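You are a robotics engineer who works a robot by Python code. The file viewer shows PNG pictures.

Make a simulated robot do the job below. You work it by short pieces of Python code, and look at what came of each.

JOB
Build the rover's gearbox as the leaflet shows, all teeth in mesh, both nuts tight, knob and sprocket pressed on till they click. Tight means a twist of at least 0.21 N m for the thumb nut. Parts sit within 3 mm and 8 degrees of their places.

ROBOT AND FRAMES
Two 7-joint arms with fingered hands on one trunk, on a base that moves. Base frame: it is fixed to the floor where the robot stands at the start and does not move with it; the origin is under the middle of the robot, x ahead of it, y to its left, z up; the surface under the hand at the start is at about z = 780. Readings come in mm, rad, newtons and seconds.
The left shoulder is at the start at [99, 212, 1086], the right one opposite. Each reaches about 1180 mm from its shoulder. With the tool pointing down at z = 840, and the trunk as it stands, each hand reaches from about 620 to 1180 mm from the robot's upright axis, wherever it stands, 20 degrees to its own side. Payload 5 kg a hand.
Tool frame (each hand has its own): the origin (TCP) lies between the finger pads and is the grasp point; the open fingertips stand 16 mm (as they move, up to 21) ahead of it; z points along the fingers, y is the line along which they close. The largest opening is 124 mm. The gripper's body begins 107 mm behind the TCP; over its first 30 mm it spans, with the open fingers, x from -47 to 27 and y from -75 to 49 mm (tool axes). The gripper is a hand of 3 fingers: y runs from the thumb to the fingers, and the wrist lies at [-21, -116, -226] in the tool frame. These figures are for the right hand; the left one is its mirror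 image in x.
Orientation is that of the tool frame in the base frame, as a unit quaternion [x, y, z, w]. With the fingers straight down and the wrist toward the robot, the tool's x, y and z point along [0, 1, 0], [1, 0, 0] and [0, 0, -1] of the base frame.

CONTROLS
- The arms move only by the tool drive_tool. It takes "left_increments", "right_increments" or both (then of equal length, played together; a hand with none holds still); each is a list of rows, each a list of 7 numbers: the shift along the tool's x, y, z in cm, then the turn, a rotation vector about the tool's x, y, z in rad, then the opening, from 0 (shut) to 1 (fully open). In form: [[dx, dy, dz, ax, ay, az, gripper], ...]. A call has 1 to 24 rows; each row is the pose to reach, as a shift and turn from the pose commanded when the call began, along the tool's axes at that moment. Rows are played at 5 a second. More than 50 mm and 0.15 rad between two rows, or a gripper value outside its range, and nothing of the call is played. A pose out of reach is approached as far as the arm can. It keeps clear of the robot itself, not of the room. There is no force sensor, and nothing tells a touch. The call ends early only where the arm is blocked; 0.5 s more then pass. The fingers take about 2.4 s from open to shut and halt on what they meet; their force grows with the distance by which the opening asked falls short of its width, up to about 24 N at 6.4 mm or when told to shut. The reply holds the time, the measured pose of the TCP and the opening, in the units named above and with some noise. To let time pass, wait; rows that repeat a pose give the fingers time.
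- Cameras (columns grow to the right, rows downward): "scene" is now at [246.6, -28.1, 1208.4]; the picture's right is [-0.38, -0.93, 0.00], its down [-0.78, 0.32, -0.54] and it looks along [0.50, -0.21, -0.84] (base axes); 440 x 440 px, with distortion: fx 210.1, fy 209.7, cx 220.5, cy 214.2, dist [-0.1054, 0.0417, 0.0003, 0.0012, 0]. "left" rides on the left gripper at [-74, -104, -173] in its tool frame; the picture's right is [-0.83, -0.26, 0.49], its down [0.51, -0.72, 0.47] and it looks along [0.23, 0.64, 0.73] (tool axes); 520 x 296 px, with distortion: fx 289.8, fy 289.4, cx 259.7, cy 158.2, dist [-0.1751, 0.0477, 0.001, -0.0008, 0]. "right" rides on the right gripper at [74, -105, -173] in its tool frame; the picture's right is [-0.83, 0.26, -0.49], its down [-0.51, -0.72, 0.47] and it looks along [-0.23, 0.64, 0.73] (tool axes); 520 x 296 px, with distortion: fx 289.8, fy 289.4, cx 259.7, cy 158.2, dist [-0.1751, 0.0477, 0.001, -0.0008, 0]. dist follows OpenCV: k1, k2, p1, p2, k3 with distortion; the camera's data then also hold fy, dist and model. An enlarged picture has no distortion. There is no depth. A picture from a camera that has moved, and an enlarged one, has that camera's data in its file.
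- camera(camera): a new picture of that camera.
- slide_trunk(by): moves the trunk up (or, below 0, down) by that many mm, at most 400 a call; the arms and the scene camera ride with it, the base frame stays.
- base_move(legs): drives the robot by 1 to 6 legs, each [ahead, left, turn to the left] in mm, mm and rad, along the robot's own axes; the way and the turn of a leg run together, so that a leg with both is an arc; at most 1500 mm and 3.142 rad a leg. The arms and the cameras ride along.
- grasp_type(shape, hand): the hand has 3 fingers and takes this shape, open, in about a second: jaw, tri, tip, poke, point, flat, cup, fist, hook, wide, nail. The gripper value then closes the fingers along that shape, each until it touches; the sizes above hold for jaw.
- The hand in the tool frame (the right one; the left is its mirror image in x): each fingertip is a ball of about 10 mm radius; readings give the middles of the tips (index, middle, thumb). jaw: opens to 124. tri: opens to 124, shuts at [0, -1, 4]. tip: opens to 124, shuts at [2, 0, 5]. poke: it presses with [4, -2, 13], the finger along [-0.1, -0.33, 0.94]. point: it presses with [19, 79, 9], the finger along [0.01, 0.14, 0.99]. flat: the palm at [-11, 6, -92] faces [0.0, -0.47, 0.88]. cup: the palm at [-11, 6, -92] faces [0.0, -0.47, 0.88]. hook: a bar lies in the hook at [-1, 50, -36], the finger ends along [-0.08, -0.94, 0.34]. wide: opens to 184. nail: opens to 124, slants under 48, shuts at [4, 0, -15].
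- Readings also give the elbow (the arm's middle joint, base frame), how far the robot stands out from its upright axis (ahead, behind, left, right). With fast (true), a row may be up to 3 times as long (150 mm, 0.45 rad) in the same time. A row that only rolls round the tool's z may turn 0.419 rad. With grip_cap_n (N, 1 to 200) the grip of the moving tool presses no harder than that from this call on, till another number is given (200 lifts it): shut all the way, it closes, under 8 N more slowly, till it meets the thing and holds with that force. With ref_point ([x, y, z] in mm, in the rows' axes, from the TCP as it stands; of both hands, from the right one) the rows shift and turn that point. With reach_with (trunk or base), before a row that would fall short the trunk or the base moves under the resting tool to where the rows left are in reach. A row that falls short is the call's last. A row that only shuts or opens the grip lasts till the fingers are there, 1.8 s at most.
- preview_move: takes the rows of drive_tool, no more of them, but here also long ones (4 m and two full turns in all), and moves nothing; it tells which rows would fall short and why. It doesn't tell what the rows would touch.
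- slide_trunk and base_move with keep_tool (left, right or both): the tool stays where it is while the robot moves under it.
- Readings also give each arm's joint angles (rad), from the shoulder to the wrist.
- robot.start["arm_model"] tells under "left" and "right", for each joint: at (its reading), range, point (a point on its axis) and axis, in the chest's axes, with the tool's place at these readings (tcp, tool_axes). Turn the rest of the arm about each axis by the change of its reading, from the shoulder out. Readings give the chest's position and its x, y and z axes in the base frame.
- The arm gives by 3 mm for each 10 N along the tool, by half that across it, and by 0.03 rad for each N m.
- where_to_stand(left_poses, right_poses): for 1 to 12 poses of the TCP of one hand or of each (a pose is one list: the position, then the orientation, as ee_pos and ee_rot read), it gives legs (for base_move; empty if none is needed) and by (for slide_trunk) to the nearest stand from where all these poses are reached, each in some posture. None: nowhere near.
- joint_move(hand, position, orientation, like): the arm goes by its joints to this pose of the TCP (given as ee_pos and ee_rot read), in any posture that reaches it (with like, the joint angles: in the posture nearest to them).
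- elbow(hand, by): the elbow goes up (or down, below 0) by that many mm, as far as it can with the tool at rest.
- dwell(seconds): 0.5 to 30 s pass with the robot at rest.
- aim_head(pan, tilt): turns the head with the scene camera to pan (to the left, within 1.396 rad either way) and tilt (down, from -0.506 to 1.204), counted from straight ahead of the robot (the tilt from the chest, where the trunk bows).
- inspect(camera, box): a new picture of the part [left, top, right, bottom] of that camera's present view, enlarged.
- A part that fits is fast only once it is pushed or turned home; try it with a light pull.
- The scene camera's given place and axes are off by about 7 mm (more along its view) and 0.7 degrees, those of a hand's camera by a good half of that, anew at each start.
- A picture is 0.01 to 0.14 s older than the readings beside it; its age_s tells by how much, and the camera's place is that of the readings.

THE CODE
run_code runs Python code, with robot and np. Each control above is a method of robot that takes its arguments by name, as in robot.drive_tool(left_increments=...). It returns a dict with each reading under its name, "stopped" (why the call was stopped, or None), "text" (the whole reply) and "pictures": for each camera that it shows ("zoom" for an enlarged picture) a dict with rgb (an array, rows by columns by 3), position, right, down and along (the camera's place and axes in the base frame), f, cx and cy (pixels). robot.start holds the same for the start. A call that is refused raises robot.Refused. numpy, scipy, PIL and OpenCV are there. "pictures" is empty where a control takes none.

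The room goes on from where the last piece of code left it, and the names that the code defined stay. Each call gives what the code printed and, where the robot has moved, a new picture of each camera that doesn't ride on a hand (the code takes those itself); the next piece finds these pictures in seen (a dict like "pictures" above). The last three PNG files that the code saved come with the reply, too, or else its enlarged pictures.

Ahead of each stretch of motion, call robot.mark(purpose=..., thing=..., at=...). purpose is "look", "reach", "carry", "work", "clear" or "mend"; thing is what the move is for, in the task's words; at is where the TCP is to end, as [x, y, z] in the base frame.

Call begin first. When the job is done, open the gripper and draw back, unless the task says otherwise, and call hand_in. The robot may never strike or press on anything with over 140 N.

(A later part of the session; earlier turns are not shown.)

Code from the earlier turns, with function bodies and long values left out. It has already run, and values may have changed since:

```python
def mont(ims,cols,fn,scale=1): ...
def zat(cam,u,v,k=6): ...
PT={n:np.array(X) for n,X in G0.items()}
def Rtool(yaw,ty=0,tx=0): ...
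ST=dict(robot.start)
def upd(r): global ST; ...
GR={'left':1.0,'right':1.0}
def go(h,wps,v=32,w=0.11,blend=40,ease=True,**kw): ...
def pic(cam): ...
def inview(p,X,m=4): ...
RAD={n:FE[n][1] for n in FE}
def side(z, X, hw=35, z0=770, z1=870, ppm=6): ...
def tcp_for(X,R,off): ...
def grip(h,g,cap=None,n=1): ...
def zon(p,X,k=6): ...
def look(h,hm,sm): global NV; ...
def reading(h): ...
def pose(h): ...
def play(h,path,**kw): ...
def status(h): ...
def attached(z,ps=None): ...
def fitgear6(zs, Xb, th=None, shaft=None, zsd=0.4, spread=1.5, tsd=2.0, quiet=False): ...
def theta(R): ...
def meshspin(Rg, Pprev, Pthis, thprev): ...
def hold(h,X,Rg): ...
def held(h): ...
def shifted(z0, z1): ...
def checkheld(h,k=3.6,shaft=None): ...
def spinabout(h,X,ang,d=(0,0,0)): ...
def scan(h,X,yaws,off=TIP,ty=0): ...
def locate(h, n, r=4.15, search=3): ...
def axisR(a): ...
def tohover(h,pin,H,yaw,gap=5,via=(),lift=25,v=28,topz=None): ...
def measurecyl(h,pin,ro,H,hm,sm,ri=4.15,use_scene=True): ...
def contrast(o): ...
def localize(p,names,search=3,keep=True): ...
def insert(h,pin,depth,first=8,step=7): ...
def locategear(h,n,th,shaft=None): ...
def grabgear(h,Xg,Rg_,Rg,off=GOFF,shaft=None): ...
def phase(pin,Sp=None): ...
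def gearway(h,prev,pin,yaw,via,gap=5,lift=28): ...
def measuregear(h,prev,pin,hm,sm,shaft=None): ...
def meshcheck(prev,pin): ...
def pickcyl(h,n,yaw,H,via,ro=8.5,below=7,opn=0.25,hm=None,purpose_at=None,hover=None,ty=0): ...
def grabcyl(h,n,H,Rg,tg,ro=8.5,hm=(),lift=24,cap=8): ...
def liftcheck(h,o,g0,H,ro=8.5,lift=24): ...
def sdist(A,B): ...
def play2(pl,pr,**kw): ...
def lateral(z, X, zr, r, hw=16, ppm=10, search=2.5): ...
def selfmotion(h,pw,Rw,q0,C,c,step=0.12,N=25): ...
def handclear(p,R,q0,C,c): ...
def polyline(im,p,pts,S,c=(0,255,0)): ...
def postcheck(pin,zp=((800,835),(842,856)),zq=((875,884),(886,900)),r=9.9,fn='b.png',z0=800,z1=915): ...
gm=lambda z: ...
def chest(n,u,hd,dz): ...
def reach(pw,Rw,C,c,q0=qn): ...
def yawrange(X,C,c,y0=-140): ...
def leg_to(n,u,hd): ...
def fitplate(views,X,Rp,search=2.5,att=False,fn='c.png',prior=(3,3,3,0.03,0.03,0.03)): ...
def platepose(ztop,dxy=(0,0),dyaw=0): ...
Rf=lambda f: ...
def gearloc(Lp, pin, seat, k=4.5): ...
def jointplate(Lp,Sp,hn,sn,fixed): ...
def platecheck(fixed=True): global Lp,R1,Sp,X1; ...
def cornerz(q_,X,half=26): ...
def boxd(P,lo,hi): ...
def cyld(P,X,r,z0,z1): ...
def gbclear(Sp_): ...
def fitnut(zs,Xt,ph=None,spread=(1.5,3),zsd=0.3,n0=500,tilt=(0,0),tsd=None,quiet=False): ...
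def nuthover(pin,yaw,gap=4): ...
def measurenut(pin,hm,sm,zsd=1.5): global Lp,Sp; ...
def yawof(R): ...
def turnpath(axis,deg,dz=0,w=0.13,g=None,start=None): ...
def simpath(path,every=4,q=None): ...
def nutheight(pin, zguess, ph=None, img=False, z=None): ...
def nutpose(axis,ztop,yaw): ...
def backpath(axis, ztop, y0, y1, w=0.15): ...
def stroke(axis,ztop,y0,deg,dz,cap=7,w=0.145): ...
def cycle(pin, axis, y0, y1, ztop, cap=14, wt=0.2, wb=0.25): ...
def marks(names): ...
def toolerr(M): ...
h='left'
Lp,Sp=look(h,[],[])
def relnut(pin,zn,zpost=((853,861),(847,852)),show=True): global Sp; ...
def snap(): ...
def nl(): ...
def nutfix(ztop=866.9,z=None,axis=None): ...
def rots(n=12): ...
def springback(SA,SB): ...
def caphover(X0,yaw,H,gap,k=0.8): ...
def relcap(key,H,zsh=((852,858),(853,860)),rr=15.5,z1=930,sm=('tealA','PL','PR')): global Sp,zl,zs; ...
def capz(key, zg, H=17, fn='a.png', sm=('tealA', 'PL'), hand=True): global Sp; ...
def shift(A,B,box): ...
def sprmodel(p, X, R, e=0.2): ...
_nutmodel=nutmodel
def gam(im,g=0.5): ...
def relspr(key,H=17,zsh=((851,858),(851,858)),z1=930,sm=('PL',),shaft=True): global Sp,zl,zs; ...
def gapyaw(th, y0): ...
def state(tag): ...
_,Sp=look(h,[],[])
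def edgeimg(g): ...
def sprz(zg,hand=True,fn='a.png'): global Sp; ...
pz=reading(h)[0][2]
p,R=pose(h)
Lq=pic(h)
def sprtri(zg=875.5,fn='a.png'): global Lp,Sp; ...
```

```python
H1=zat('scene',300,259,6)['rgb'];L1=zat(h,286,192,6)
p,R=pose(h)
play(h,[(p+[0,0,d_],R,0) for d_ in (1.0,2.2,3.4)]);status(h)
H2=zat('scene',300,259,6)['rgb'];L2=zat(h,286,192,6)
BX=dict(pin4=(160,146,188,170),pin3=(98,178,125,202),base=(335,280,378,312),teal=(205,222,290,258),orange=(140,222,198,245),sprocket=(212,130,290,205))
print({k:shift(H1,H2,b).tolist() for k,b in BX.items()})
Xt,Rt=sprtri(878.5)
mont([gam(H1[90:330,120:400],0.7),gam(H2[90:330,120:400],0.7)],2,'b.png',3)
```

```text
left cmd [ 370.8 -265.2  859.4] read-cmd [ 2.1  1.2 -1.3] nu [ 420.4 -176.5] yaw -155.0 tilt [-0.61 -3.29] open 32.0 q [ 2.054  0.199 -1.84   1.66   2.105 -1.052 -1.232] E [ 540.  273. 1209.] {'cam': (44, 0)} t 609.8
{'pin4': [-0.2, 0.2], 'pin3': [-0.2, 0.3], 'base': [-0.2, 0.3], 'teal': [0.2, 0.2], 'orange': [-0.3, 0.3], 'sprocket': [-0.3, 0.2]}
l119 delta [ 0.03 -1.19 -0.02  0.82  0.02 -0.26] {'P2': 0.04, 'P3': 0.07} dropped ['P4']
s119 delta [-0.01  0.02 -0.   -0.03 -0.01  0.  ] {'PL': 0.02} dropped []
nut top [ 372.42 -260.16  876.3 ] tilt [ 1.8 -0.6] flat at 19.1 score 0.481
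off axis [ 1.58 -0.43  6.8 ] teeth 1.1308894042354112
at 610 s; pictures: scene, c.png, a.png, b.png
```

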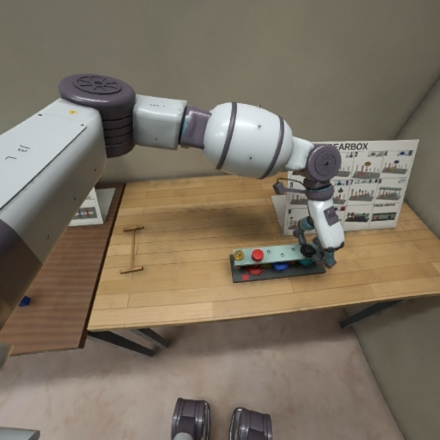

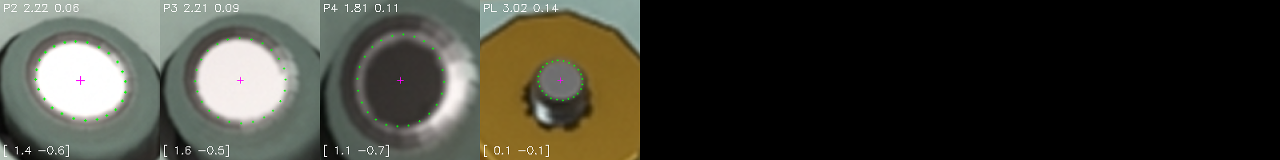

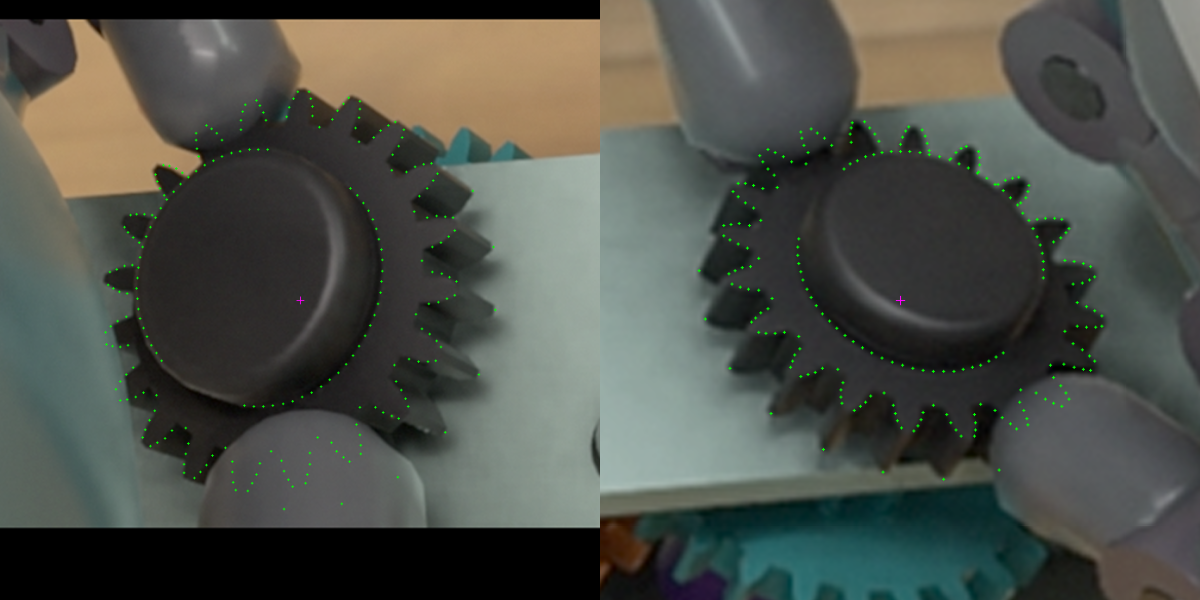

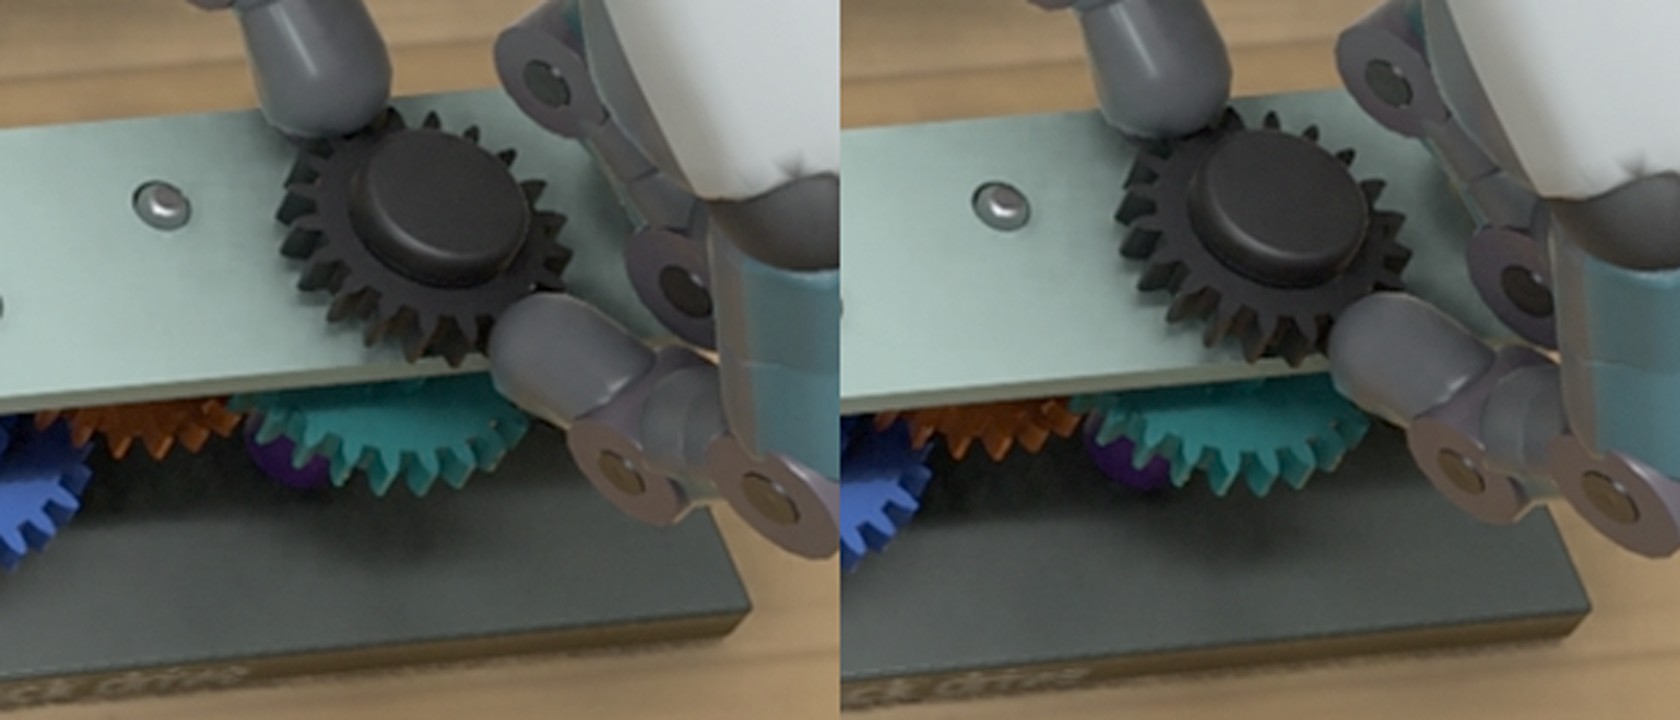

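```python
p,R=pose(h)
play(h,[(p-[0,0,1.6],R,0),(p-[0,0,3.2],R,0),(p-[0,0,3.2],R,0.375),(p-[0,0,3.2],R,0.375)]);status(h)
H3=zat('scene',300,259,6)['rgb']
print({k:shift(H1,H3,b).tolist() for k,b in BX.items()})
Xt,Rt=sprtri(875)
mont([gam(H1[90:330,120:400],0.7),gam(H3[90:330,120:400],0.7)],2,'b.png',3)
```

```text
left cmd [ 370.8 -265.2  856.2] read-cmd [ 0.5  1.  -0.8] nu [ 420.4 -176.5] yaw -155.0 tilt [-0.61 -3.29] open 47.7 q [ 2.056  0.199 -1.845  1.656  2.119 -1.047 -1.244] E [ 540.  273. 1210.] {'cam': (46, 0)} t 611.8
{'pin4': [-0.4, 0.1], 'pin3': [-0.4, 0.2], 'base': [-0.4, 0.2], 'teal': [-0.4, 0.6], 'orange': [-0.8, 0.2], 'sprocket': [0.4, 2.1]}
l120 delta [-0.69 -0.2   0.22  0.24 -0.67  0.04] {'P2': 0.0, 'P3': 0.04} dropped ['P4']
s120 delta [-0.02  0.05 -0.01 -0.05 -0.02  0.01] {'PL': 0.03} dropped []
nut top [ 371.01 -260.16  876.04] tilt [-0.  -0.9] flat at 1.4 score 0.545
off axis [ 0.17 -0.43  6.54] teeth 1.4254433367595731
at 612 s; pictures: scene, c.png, a.png, b.png
```

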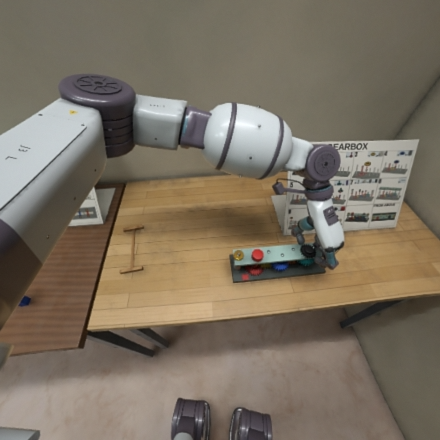

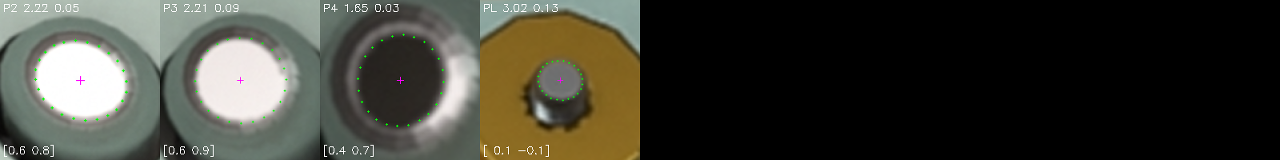

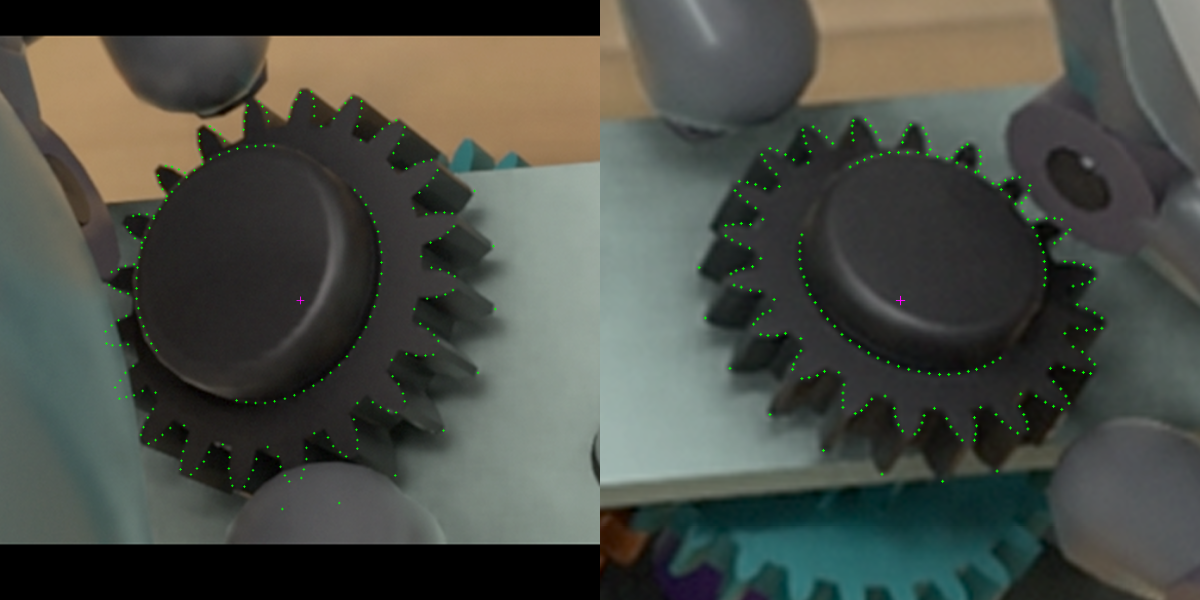

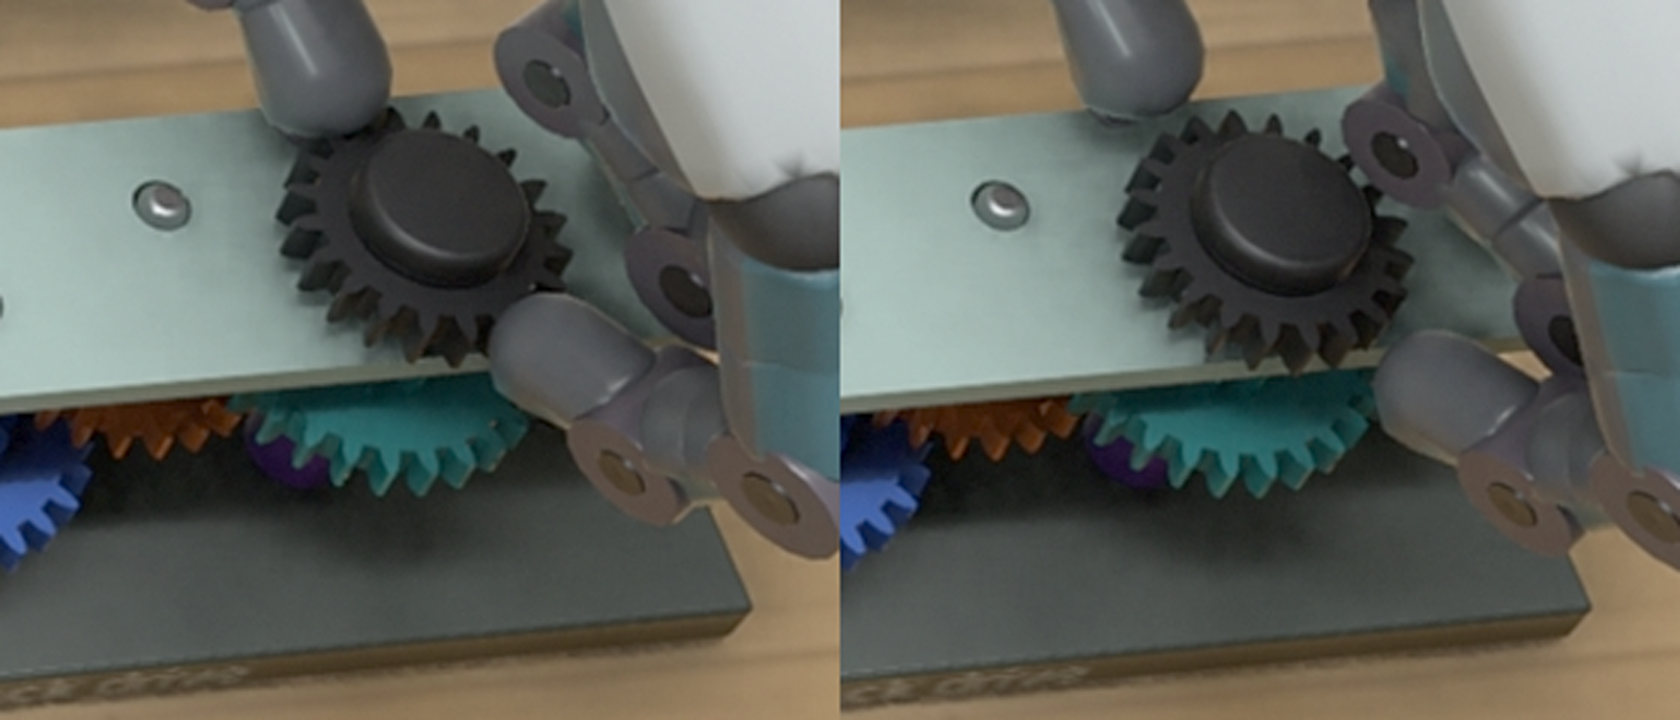

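```python
nutmodel=_nutmodel
Xg=np.r_[PT['redA'][:2],875.]
zl=zon(Lp,Xg-[0,0,8],3.5);zs=zon(Sp,Xg-[0,0,8],6)
Xk,Rk,imk=fitnut([zl,zs],Xg,spread=(2,1.5),zsd=4,n0=700);print('knob off axis',(Xk-PT['redA']).round(2))
nutmodel=sprmodel
Xg=np.r_[PT['tealA'][:2],876.];zl=zon(Lp,Xg-[0,0,8],4);zs=zon(Sp,Xg-[0,0,8],6)
for z in(zl,zs):
    for zz in(874.6,876.0):
        X_,R_,im_=fitnut([z],np.r_[Xg[:2],zz],ph=1.4,spread=(1.5,0.5),zsd=0.03,tsd=0.5,n0=250,quiet=True);print(z['cam'],zz,(X_-PT['tealA']).round(2))
mont(imk,2,'a.png')
mont([gam(side(z,PT['tealA'],hw=28,z0=825,z1=905,ppm=10),0.6) for z in(zs,zl)],2,'b.png')
```

```text
nut top [ 403.1  -120.1   874.75] tilt [ 0.6 -0.5] flat at 0.1 score 0.74
knob off axis [0.47 0.13 5.15]
left 874.6 [-0.46 -1.09  5.1 ]
left 876.0 [ 0.12 -0.52  6.5 ]
scene 874.6 [ 0.78 -0.94  5.1 ]
scene 876.0 [ 0.29 -0.1   6.5 ]
at 612 s; pictures: a.png, b.png
```

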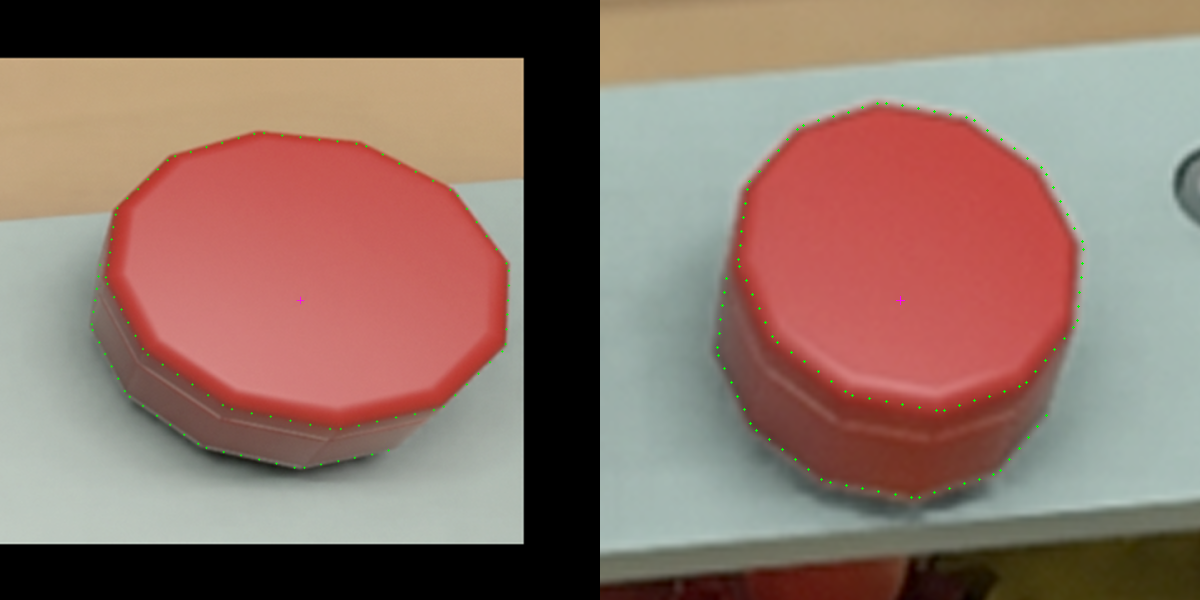

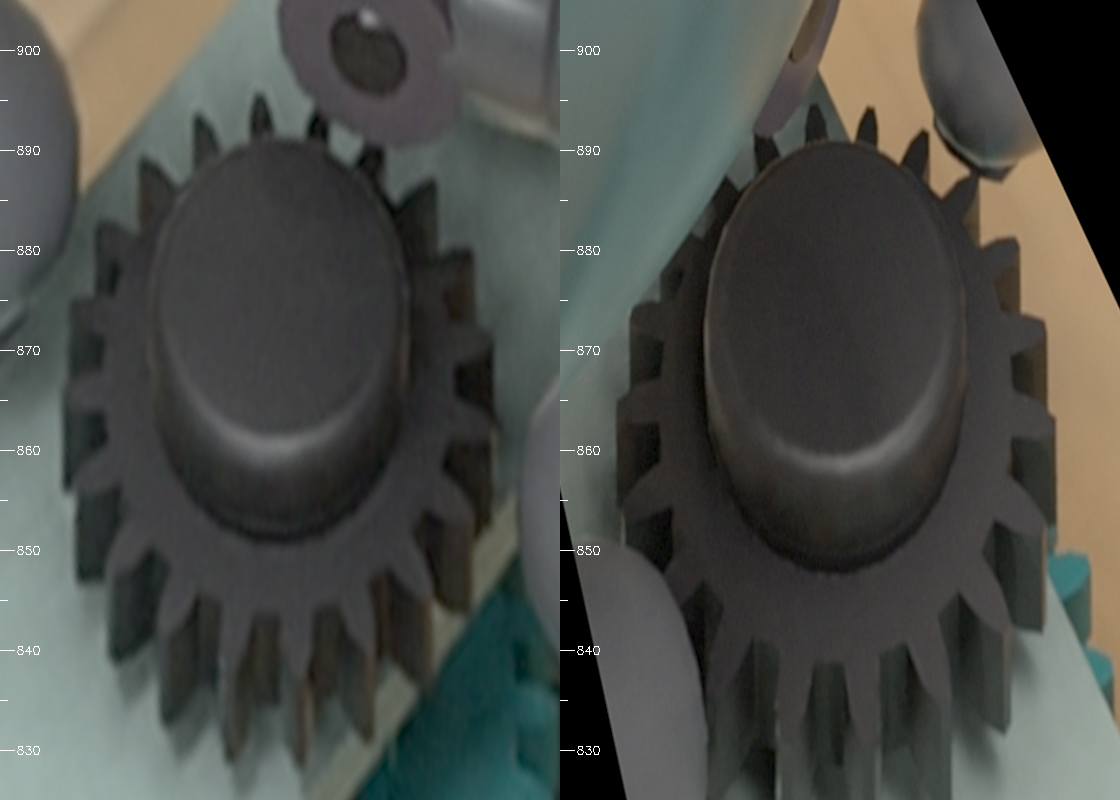

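```python
p,R=pose(h);Rp=Rtool(-155)
PK=np.array([-4,-2,14.])
tp=tcp_for(np.r_[Xt[:2]+[-0.5,-1.0],876.2],Rp,PK);print(tp)
robot.mark(purpose='reach',thing='sprocket',at=tp.tolist())
go(h,[(p+[0,0,26],R),(tp+[0,0,16],Rp)],v=14,blend=10)
r=upd(robot.grasp_type(shape='poke',hand='left'));GR[h]=1.0;print(r['text'][:900])
La=attached(pic(h));_,Sp=look(h,[],['PL'])
mont([gam(La['rgb'],0.7)],1,'a.png',2.0)
zs=zon(Sp,np.r_[Xt[:2],885],6);zl=attached(zon(La,np.r_[Xt[:2],885],3))
ims_=[gam(side(z,Xt,hw=32,z0=840,z1=935,ppm=9),0.7) for z in(zs,zl)]
for im in ims_: im[::6,int(32*9)]=(0,255,0)
mont(ims_,2,'b.png')
```

```text
[ 369.39825717 -265.48914337  890.2       ]
left cmd [ 369.4 -265.5  906.2] read-cmd [0.9 0.9 0.2] nu [ 419.  -177.1] yaw -155.0 tilt [0. 0.] open 47.9 q [ 2.073  0.232 -1.775  1.677  2.176 -1.087 -1.25 ] E [ 541.  288. 1222.] {'cam': (42, 0)} t 613.5
time_s: 615.1
left_ee_pos: [370.8, -264.6, 906.4]
left_ee_rot: [0.779, -0.627, 0.002, 0.001]
left_opening: 0.0
left_shape: poke
left_fingertips: [[-3.5, 7.6, 6.1], [12.8, -4.3, -52.5], [-14.1, 0.7, -44.3]]
left_joint angles: [2.073, 0.232, -1.775, 1.676, 2.178, -1.089, -1.25]
left_elbow: [589.8, 160.4, 1222.6]
right_ee_pos: [183.3, -473.4, 1529.5]
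right_ee_rot: [0.751, 0.473, 0.245, 0.39]
right_opening: 123.8
right_shape: jaw
right_fingertips: [[9.0, 70.9, 4.0], [-15.2, 72.0, 4.1], [0.1, -71.9, 2.1]]
right_joint angles: [1.787, 2.073, -0.414, 2.269, -1.639, 0.695, -2.44]
right_elbow: [-419.0, -379.8, 1316.6]
trunk travel left (down, up): [-420.0, 143.0]
robot x, y, heading: [-27.3, 138.6, -0.449]
stands out: [731.0, 264.0, 362.0, 731.0]
chest position: [24.0, 115.3, 1234.8]
chest axes: [[0.7929, -0.3819, -0.4747], [0.4339, 0.9009, 0.0], [0.4277, -0.206, 0.8801]]
head pan, tilt: [0.12, 0.
s121 delta [ 0.    0.02 -0.   -0.02  0.    0.  ] {'PL': 0.01} dropped []
at 615 s; pictures: scene, c.png, a.png, b.png
```

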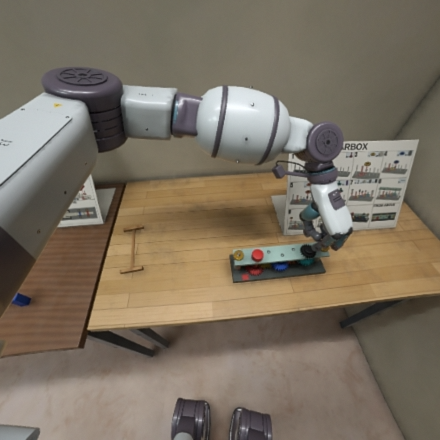

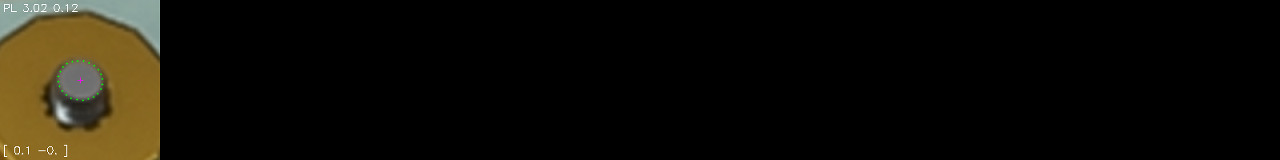

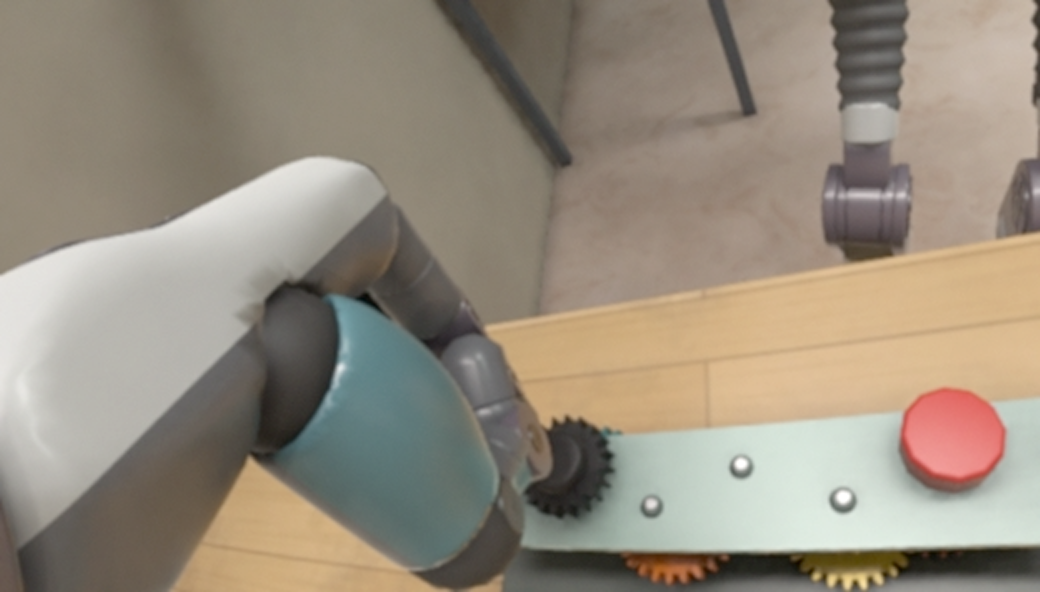

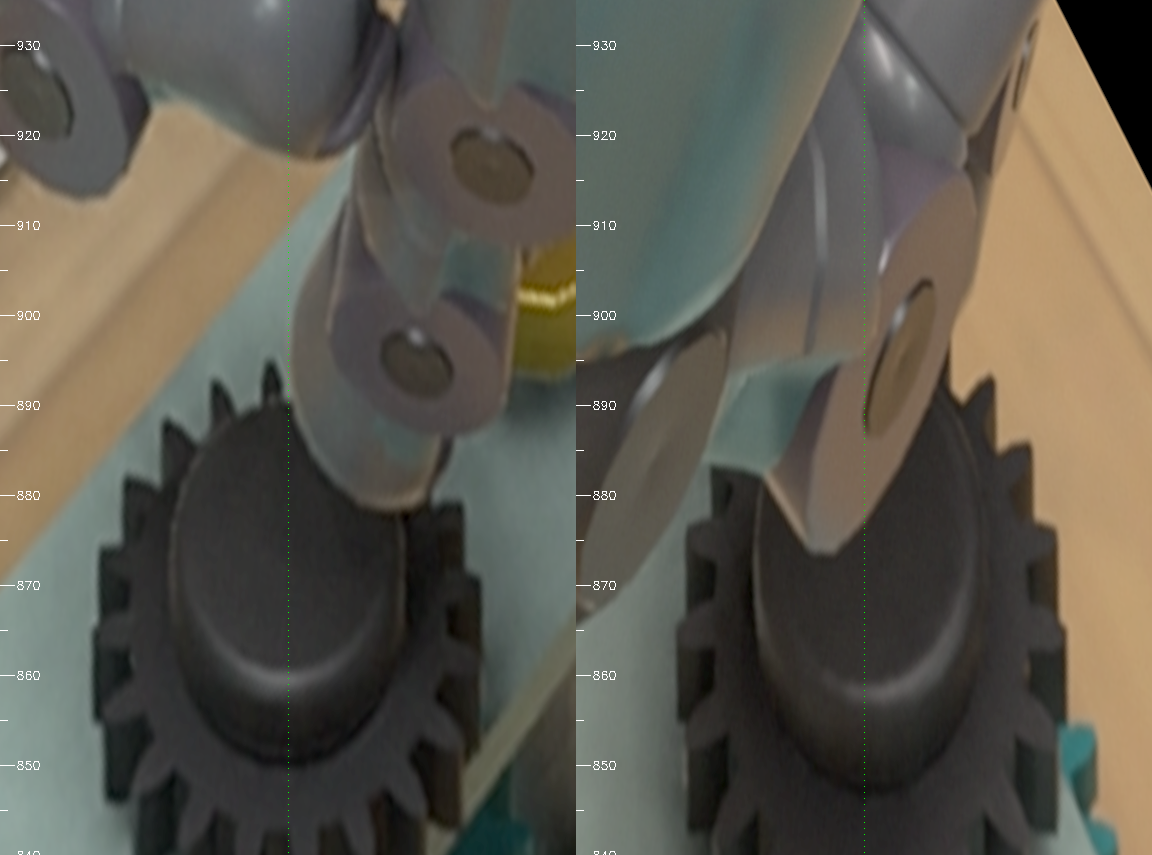

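```python
r=grip(h,0,cap=200,n=1)
La=attached(pic(h));_,Sp=look(h,[],['PL'])
zs=zon(Sp,np.r_[Xt[:2],885],6);zl=attached(zon(La,np.r_[Xt[:2],885],3))
ims_=[gam(side(z,Xt,hw=32,z0=840,z1=935,ppm=9),0.7) for z in(zs,zl)]
for im in ims_: im[::6,int(32*9)]=(0,255,0)
mont(ims_,2,'b.png');mont([gam(zs['rgb'],0.7)],1,'a.png',2.2)
```

```text
left open 0.0 [[-3.5, 1.1, 3.9], [13.0, -3.9, -55.5], [-8.4, -4.2, -50.1]] [370.5, -264.6, 906.3] t 615.9
s122 delta [-0.    0.04 -0.01 -0.05 -0.    0.  ] {'PL': 0.02} dropped []
at 616 s; pictures: scene, c.png, b.png, a.png
```

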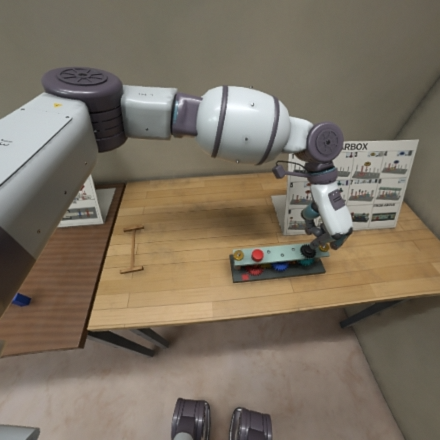

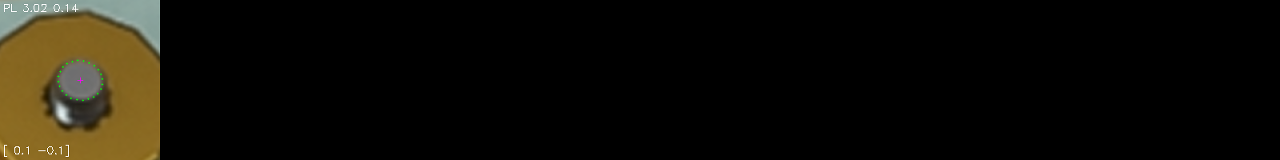

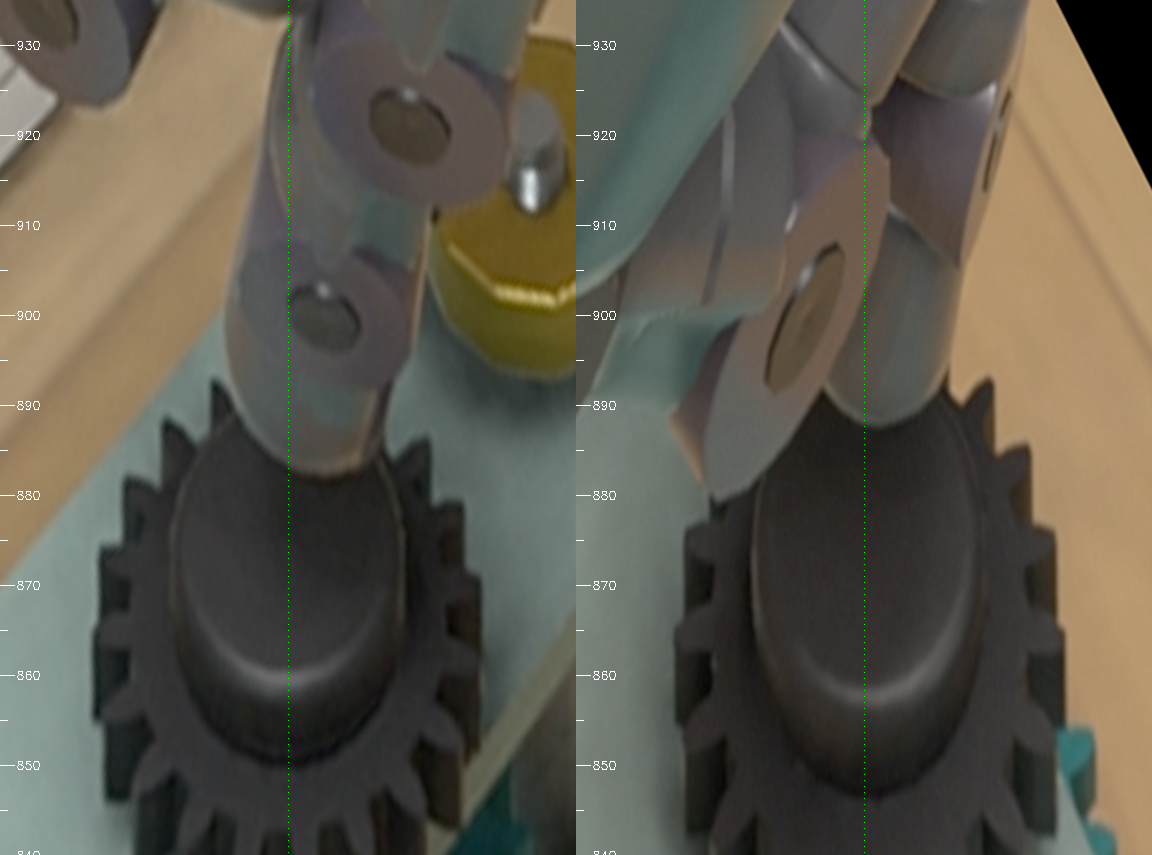

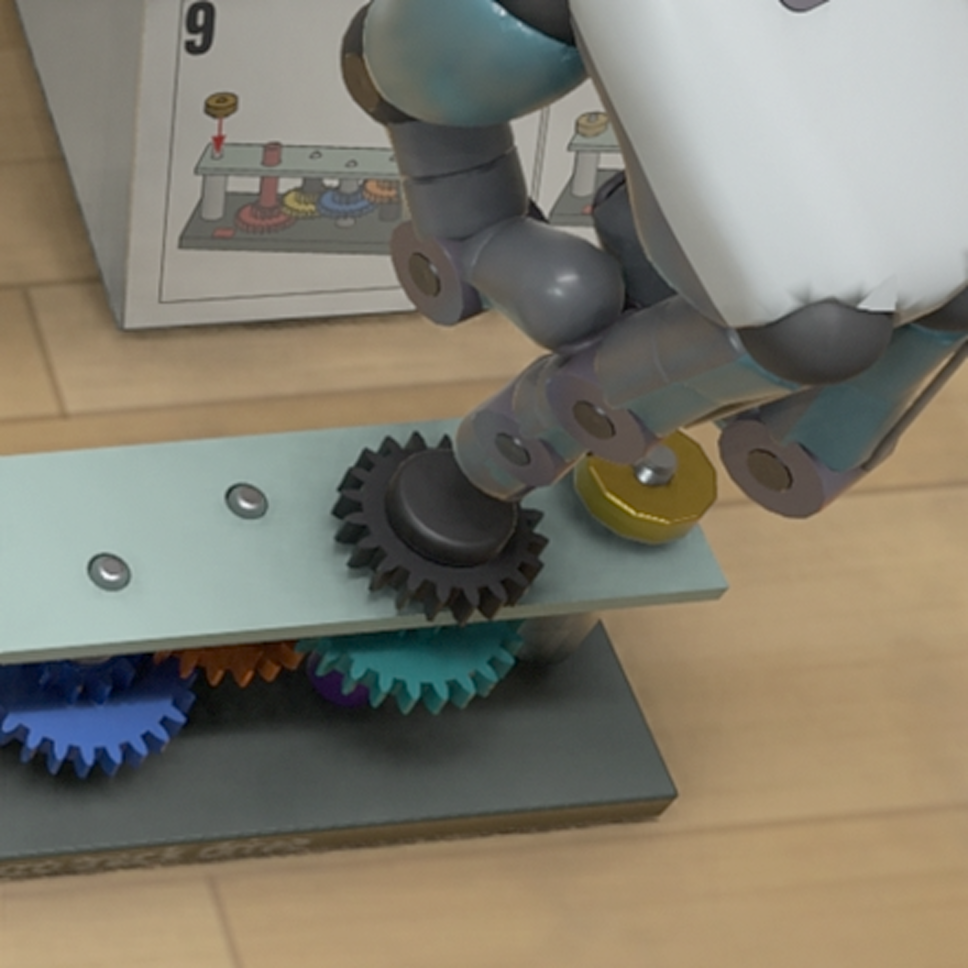

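```python
robot.mark(purpose='work',thing='sprocket',at=[373.0,-264.7,894.0])
K0=zat('scene',300,259,6)['rgb']
p,R=pose(h);p1=p-3.8*R[:,1]
go(h,[(np.r_[p1[:2],899.5],R,0),(np.r_[p1[:2],888.5],R,0)],v=2.6,blend=4);print(ST['left_fingertips'])
BX2=dict(pin4=(160,146,188,170),pin3=(98,178,125,202),base=(335,280,378,312),teal=(205,222,290,258),sprL=(210,145,245,190),sprB=(235,185,295,215))
K1=zat('scene',300,259,6)['rgb'];print({k:shift(K0,K1,b).tolist() for k,b in BX2.items()})
zk=sprz(875.5,hand=False)
mont([gam(K0[70:310,120:400],0.7),gam(K1[70:310,120:400],0.7)],2,'b.png',3)
```

```text
left cmd [ 373.1 -264.7  888.5] read-cmd [0.1 0.5 3.8] nu [ 422.5 -175.4] yaw -155.0 tilt [0. 0.] open 0.0 q [ 2.056  0.232 -1.785  1.665  2.168 -1.082 -1.265] E [ 540.  289. 1213.] {'cam': (45, 0)} t 617.8
[[-4.0, 1.4, 3.4], [13.0, -3.9, -55.5], [-7.3, -5.1, -49.6]]
{'pin4': [-0.2, -0.3], 'pin3': [-0.1, -0.4], 'base': [-0.3, -0.4], 'teal': [-0.4, -0.2], 'sprL': [-0.3, 0.2], 'sprB': [-0.4, -0.2]}
s123 delta [ 0.03  0.1  -0.02 -0.12  0.04  0.  ] {'PL': 0.06} dropped []
head camera: top z 875.52 teeth 1.9 score 0.41 [-0.02  0.  ]
at 618 s; pictures: scene, c.png, a.png, b.png
```

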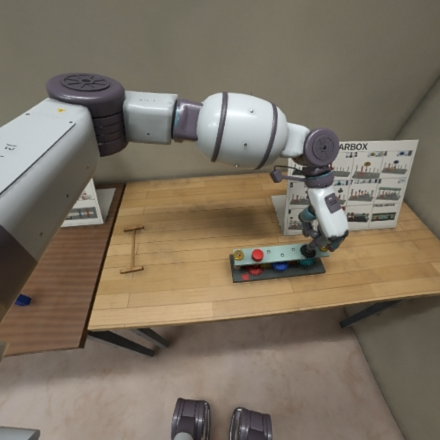

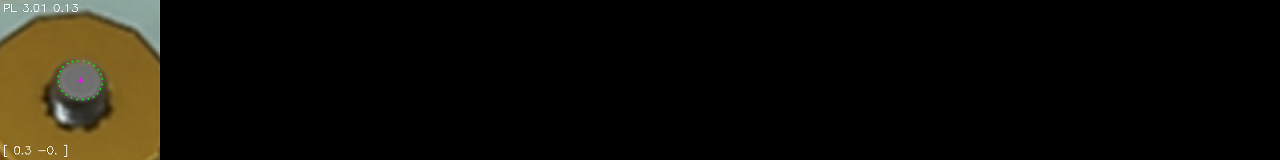

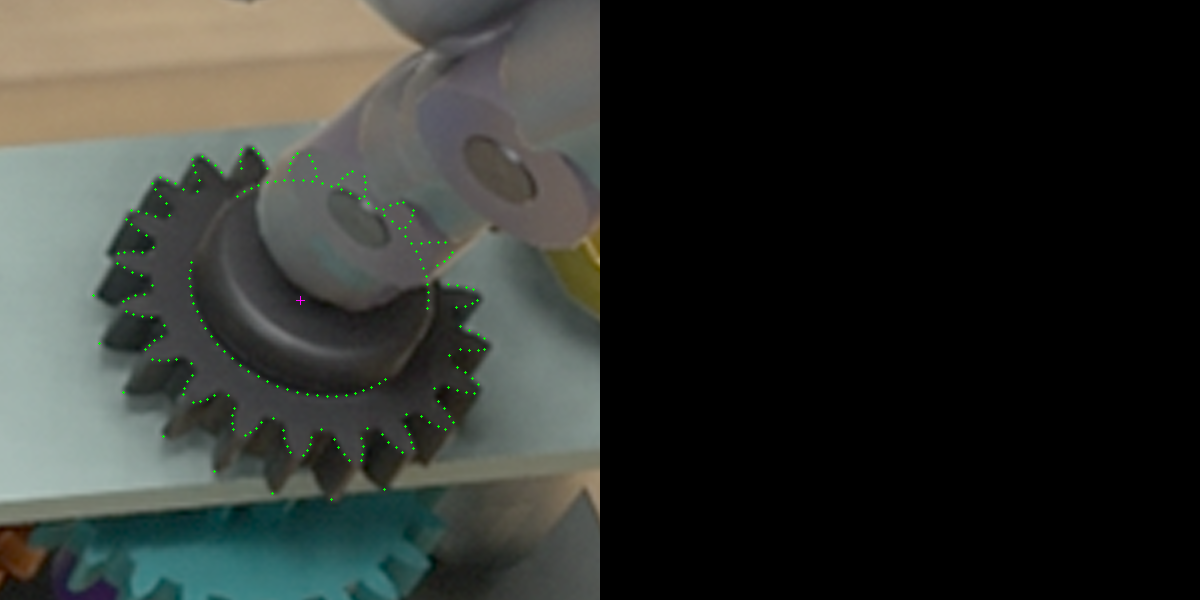

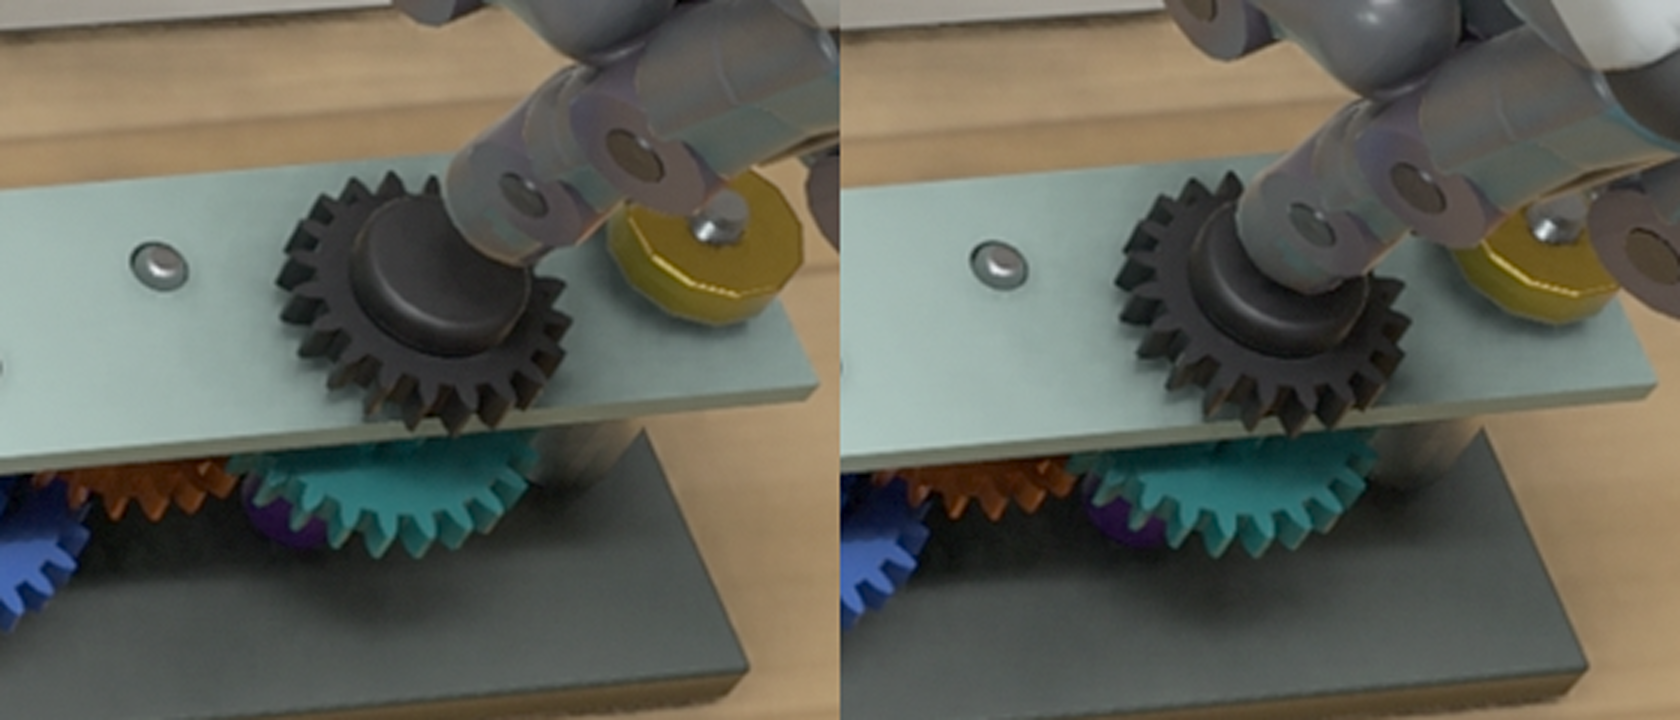

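```python
Ks=[]
for steps in((1.5,3.2,5,6.8),(1.5,3.2,5)):
    p,R=pose(h);play(h,[(p-[0,0,d_],R,0) for d_ in steps]);status(h);print(ST['left_fingertips'][0],'TCP z',reading(h)[0][2])
    K=zat('scene',300,259,6)['rgb'];Ks.append(K);s_={k:shift(K0,K,b).tolist() for k,b in BX2.items()};print(s_)
    zk=sprz(875.5,hand=False)
    if abs(ST['left_fingertips'][0][1]-1.4)>3.5 or s_['sprB'][1]-s_['pin4'][1]>1.0: break
mont([gam(K0[70:310,120:400],0.7),gam(Ks[-1][70:310,120:400],0.7)],2,'b.png',3)
```

```text
left cmd [ 373.1 -264.7  881.7] read-cmd [ 0.1  0.6 10.5] nu [ 422.5 -175.4] yaw -155.0 tilt [0. 0.] open 0.0 q [ 2.058  0.232 -1.791  1.662  2.18  -1.079 -1.272] E [ 537.  290. 1216.] {'cam': (49, 0)} t 618.8
[-4.0, 0.2, 3.8] TCP z 892.2
{'pin4': [-0.2, -0.8], 'pin3': [0.1, -1.1], 'base': [-0.6, -1.2], 'teal': [-0.9, -0.6], 'sprL': [-0.6, -0.1], 'sprB': [-0.8, -0.4]}
s124 delta [-0.03  0.01  0.   -0.01 -0.04  0.01] {'PL': 0.02} dropped []
head camera: top z 875.15 teeth 1.6 score 0.40 [-0.  0.]
left cmd [ 373.1 -264.7  876.7] read-cmd [-2.2  1.4 15.6] nu [ 422.5 -175.4] yaw -155.0 tilt [0. 0.] open 0.0 q [ 2.054  0.23  -1.789  1.66   2.178 -1.08  -1.272] E [ 537.  289. 1212.] {'cam': (51, 0)} t 619.9
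[-5.4, -1.3, 2.2] TCP z 892.3
{'pin4': [-0.2, -1.4], 'pin3': [0.2, -1.6], 'base': [-0.8, -1.6], 'teal': [-1.4, -1.2], 'sprL': [-1.2, -0.3], 'sprB': [-1.6, -0.8]}
s125 delta [-0.02  0.03 -0.   -0.03 -0.02  0.01] {'PL': 0.02} dropped []
head camera: top z 874.76 teeth 1.4 score 0.40 [0.01 0.01]
at 620 s; pictures: scene, c.png, a.png, b.png
```

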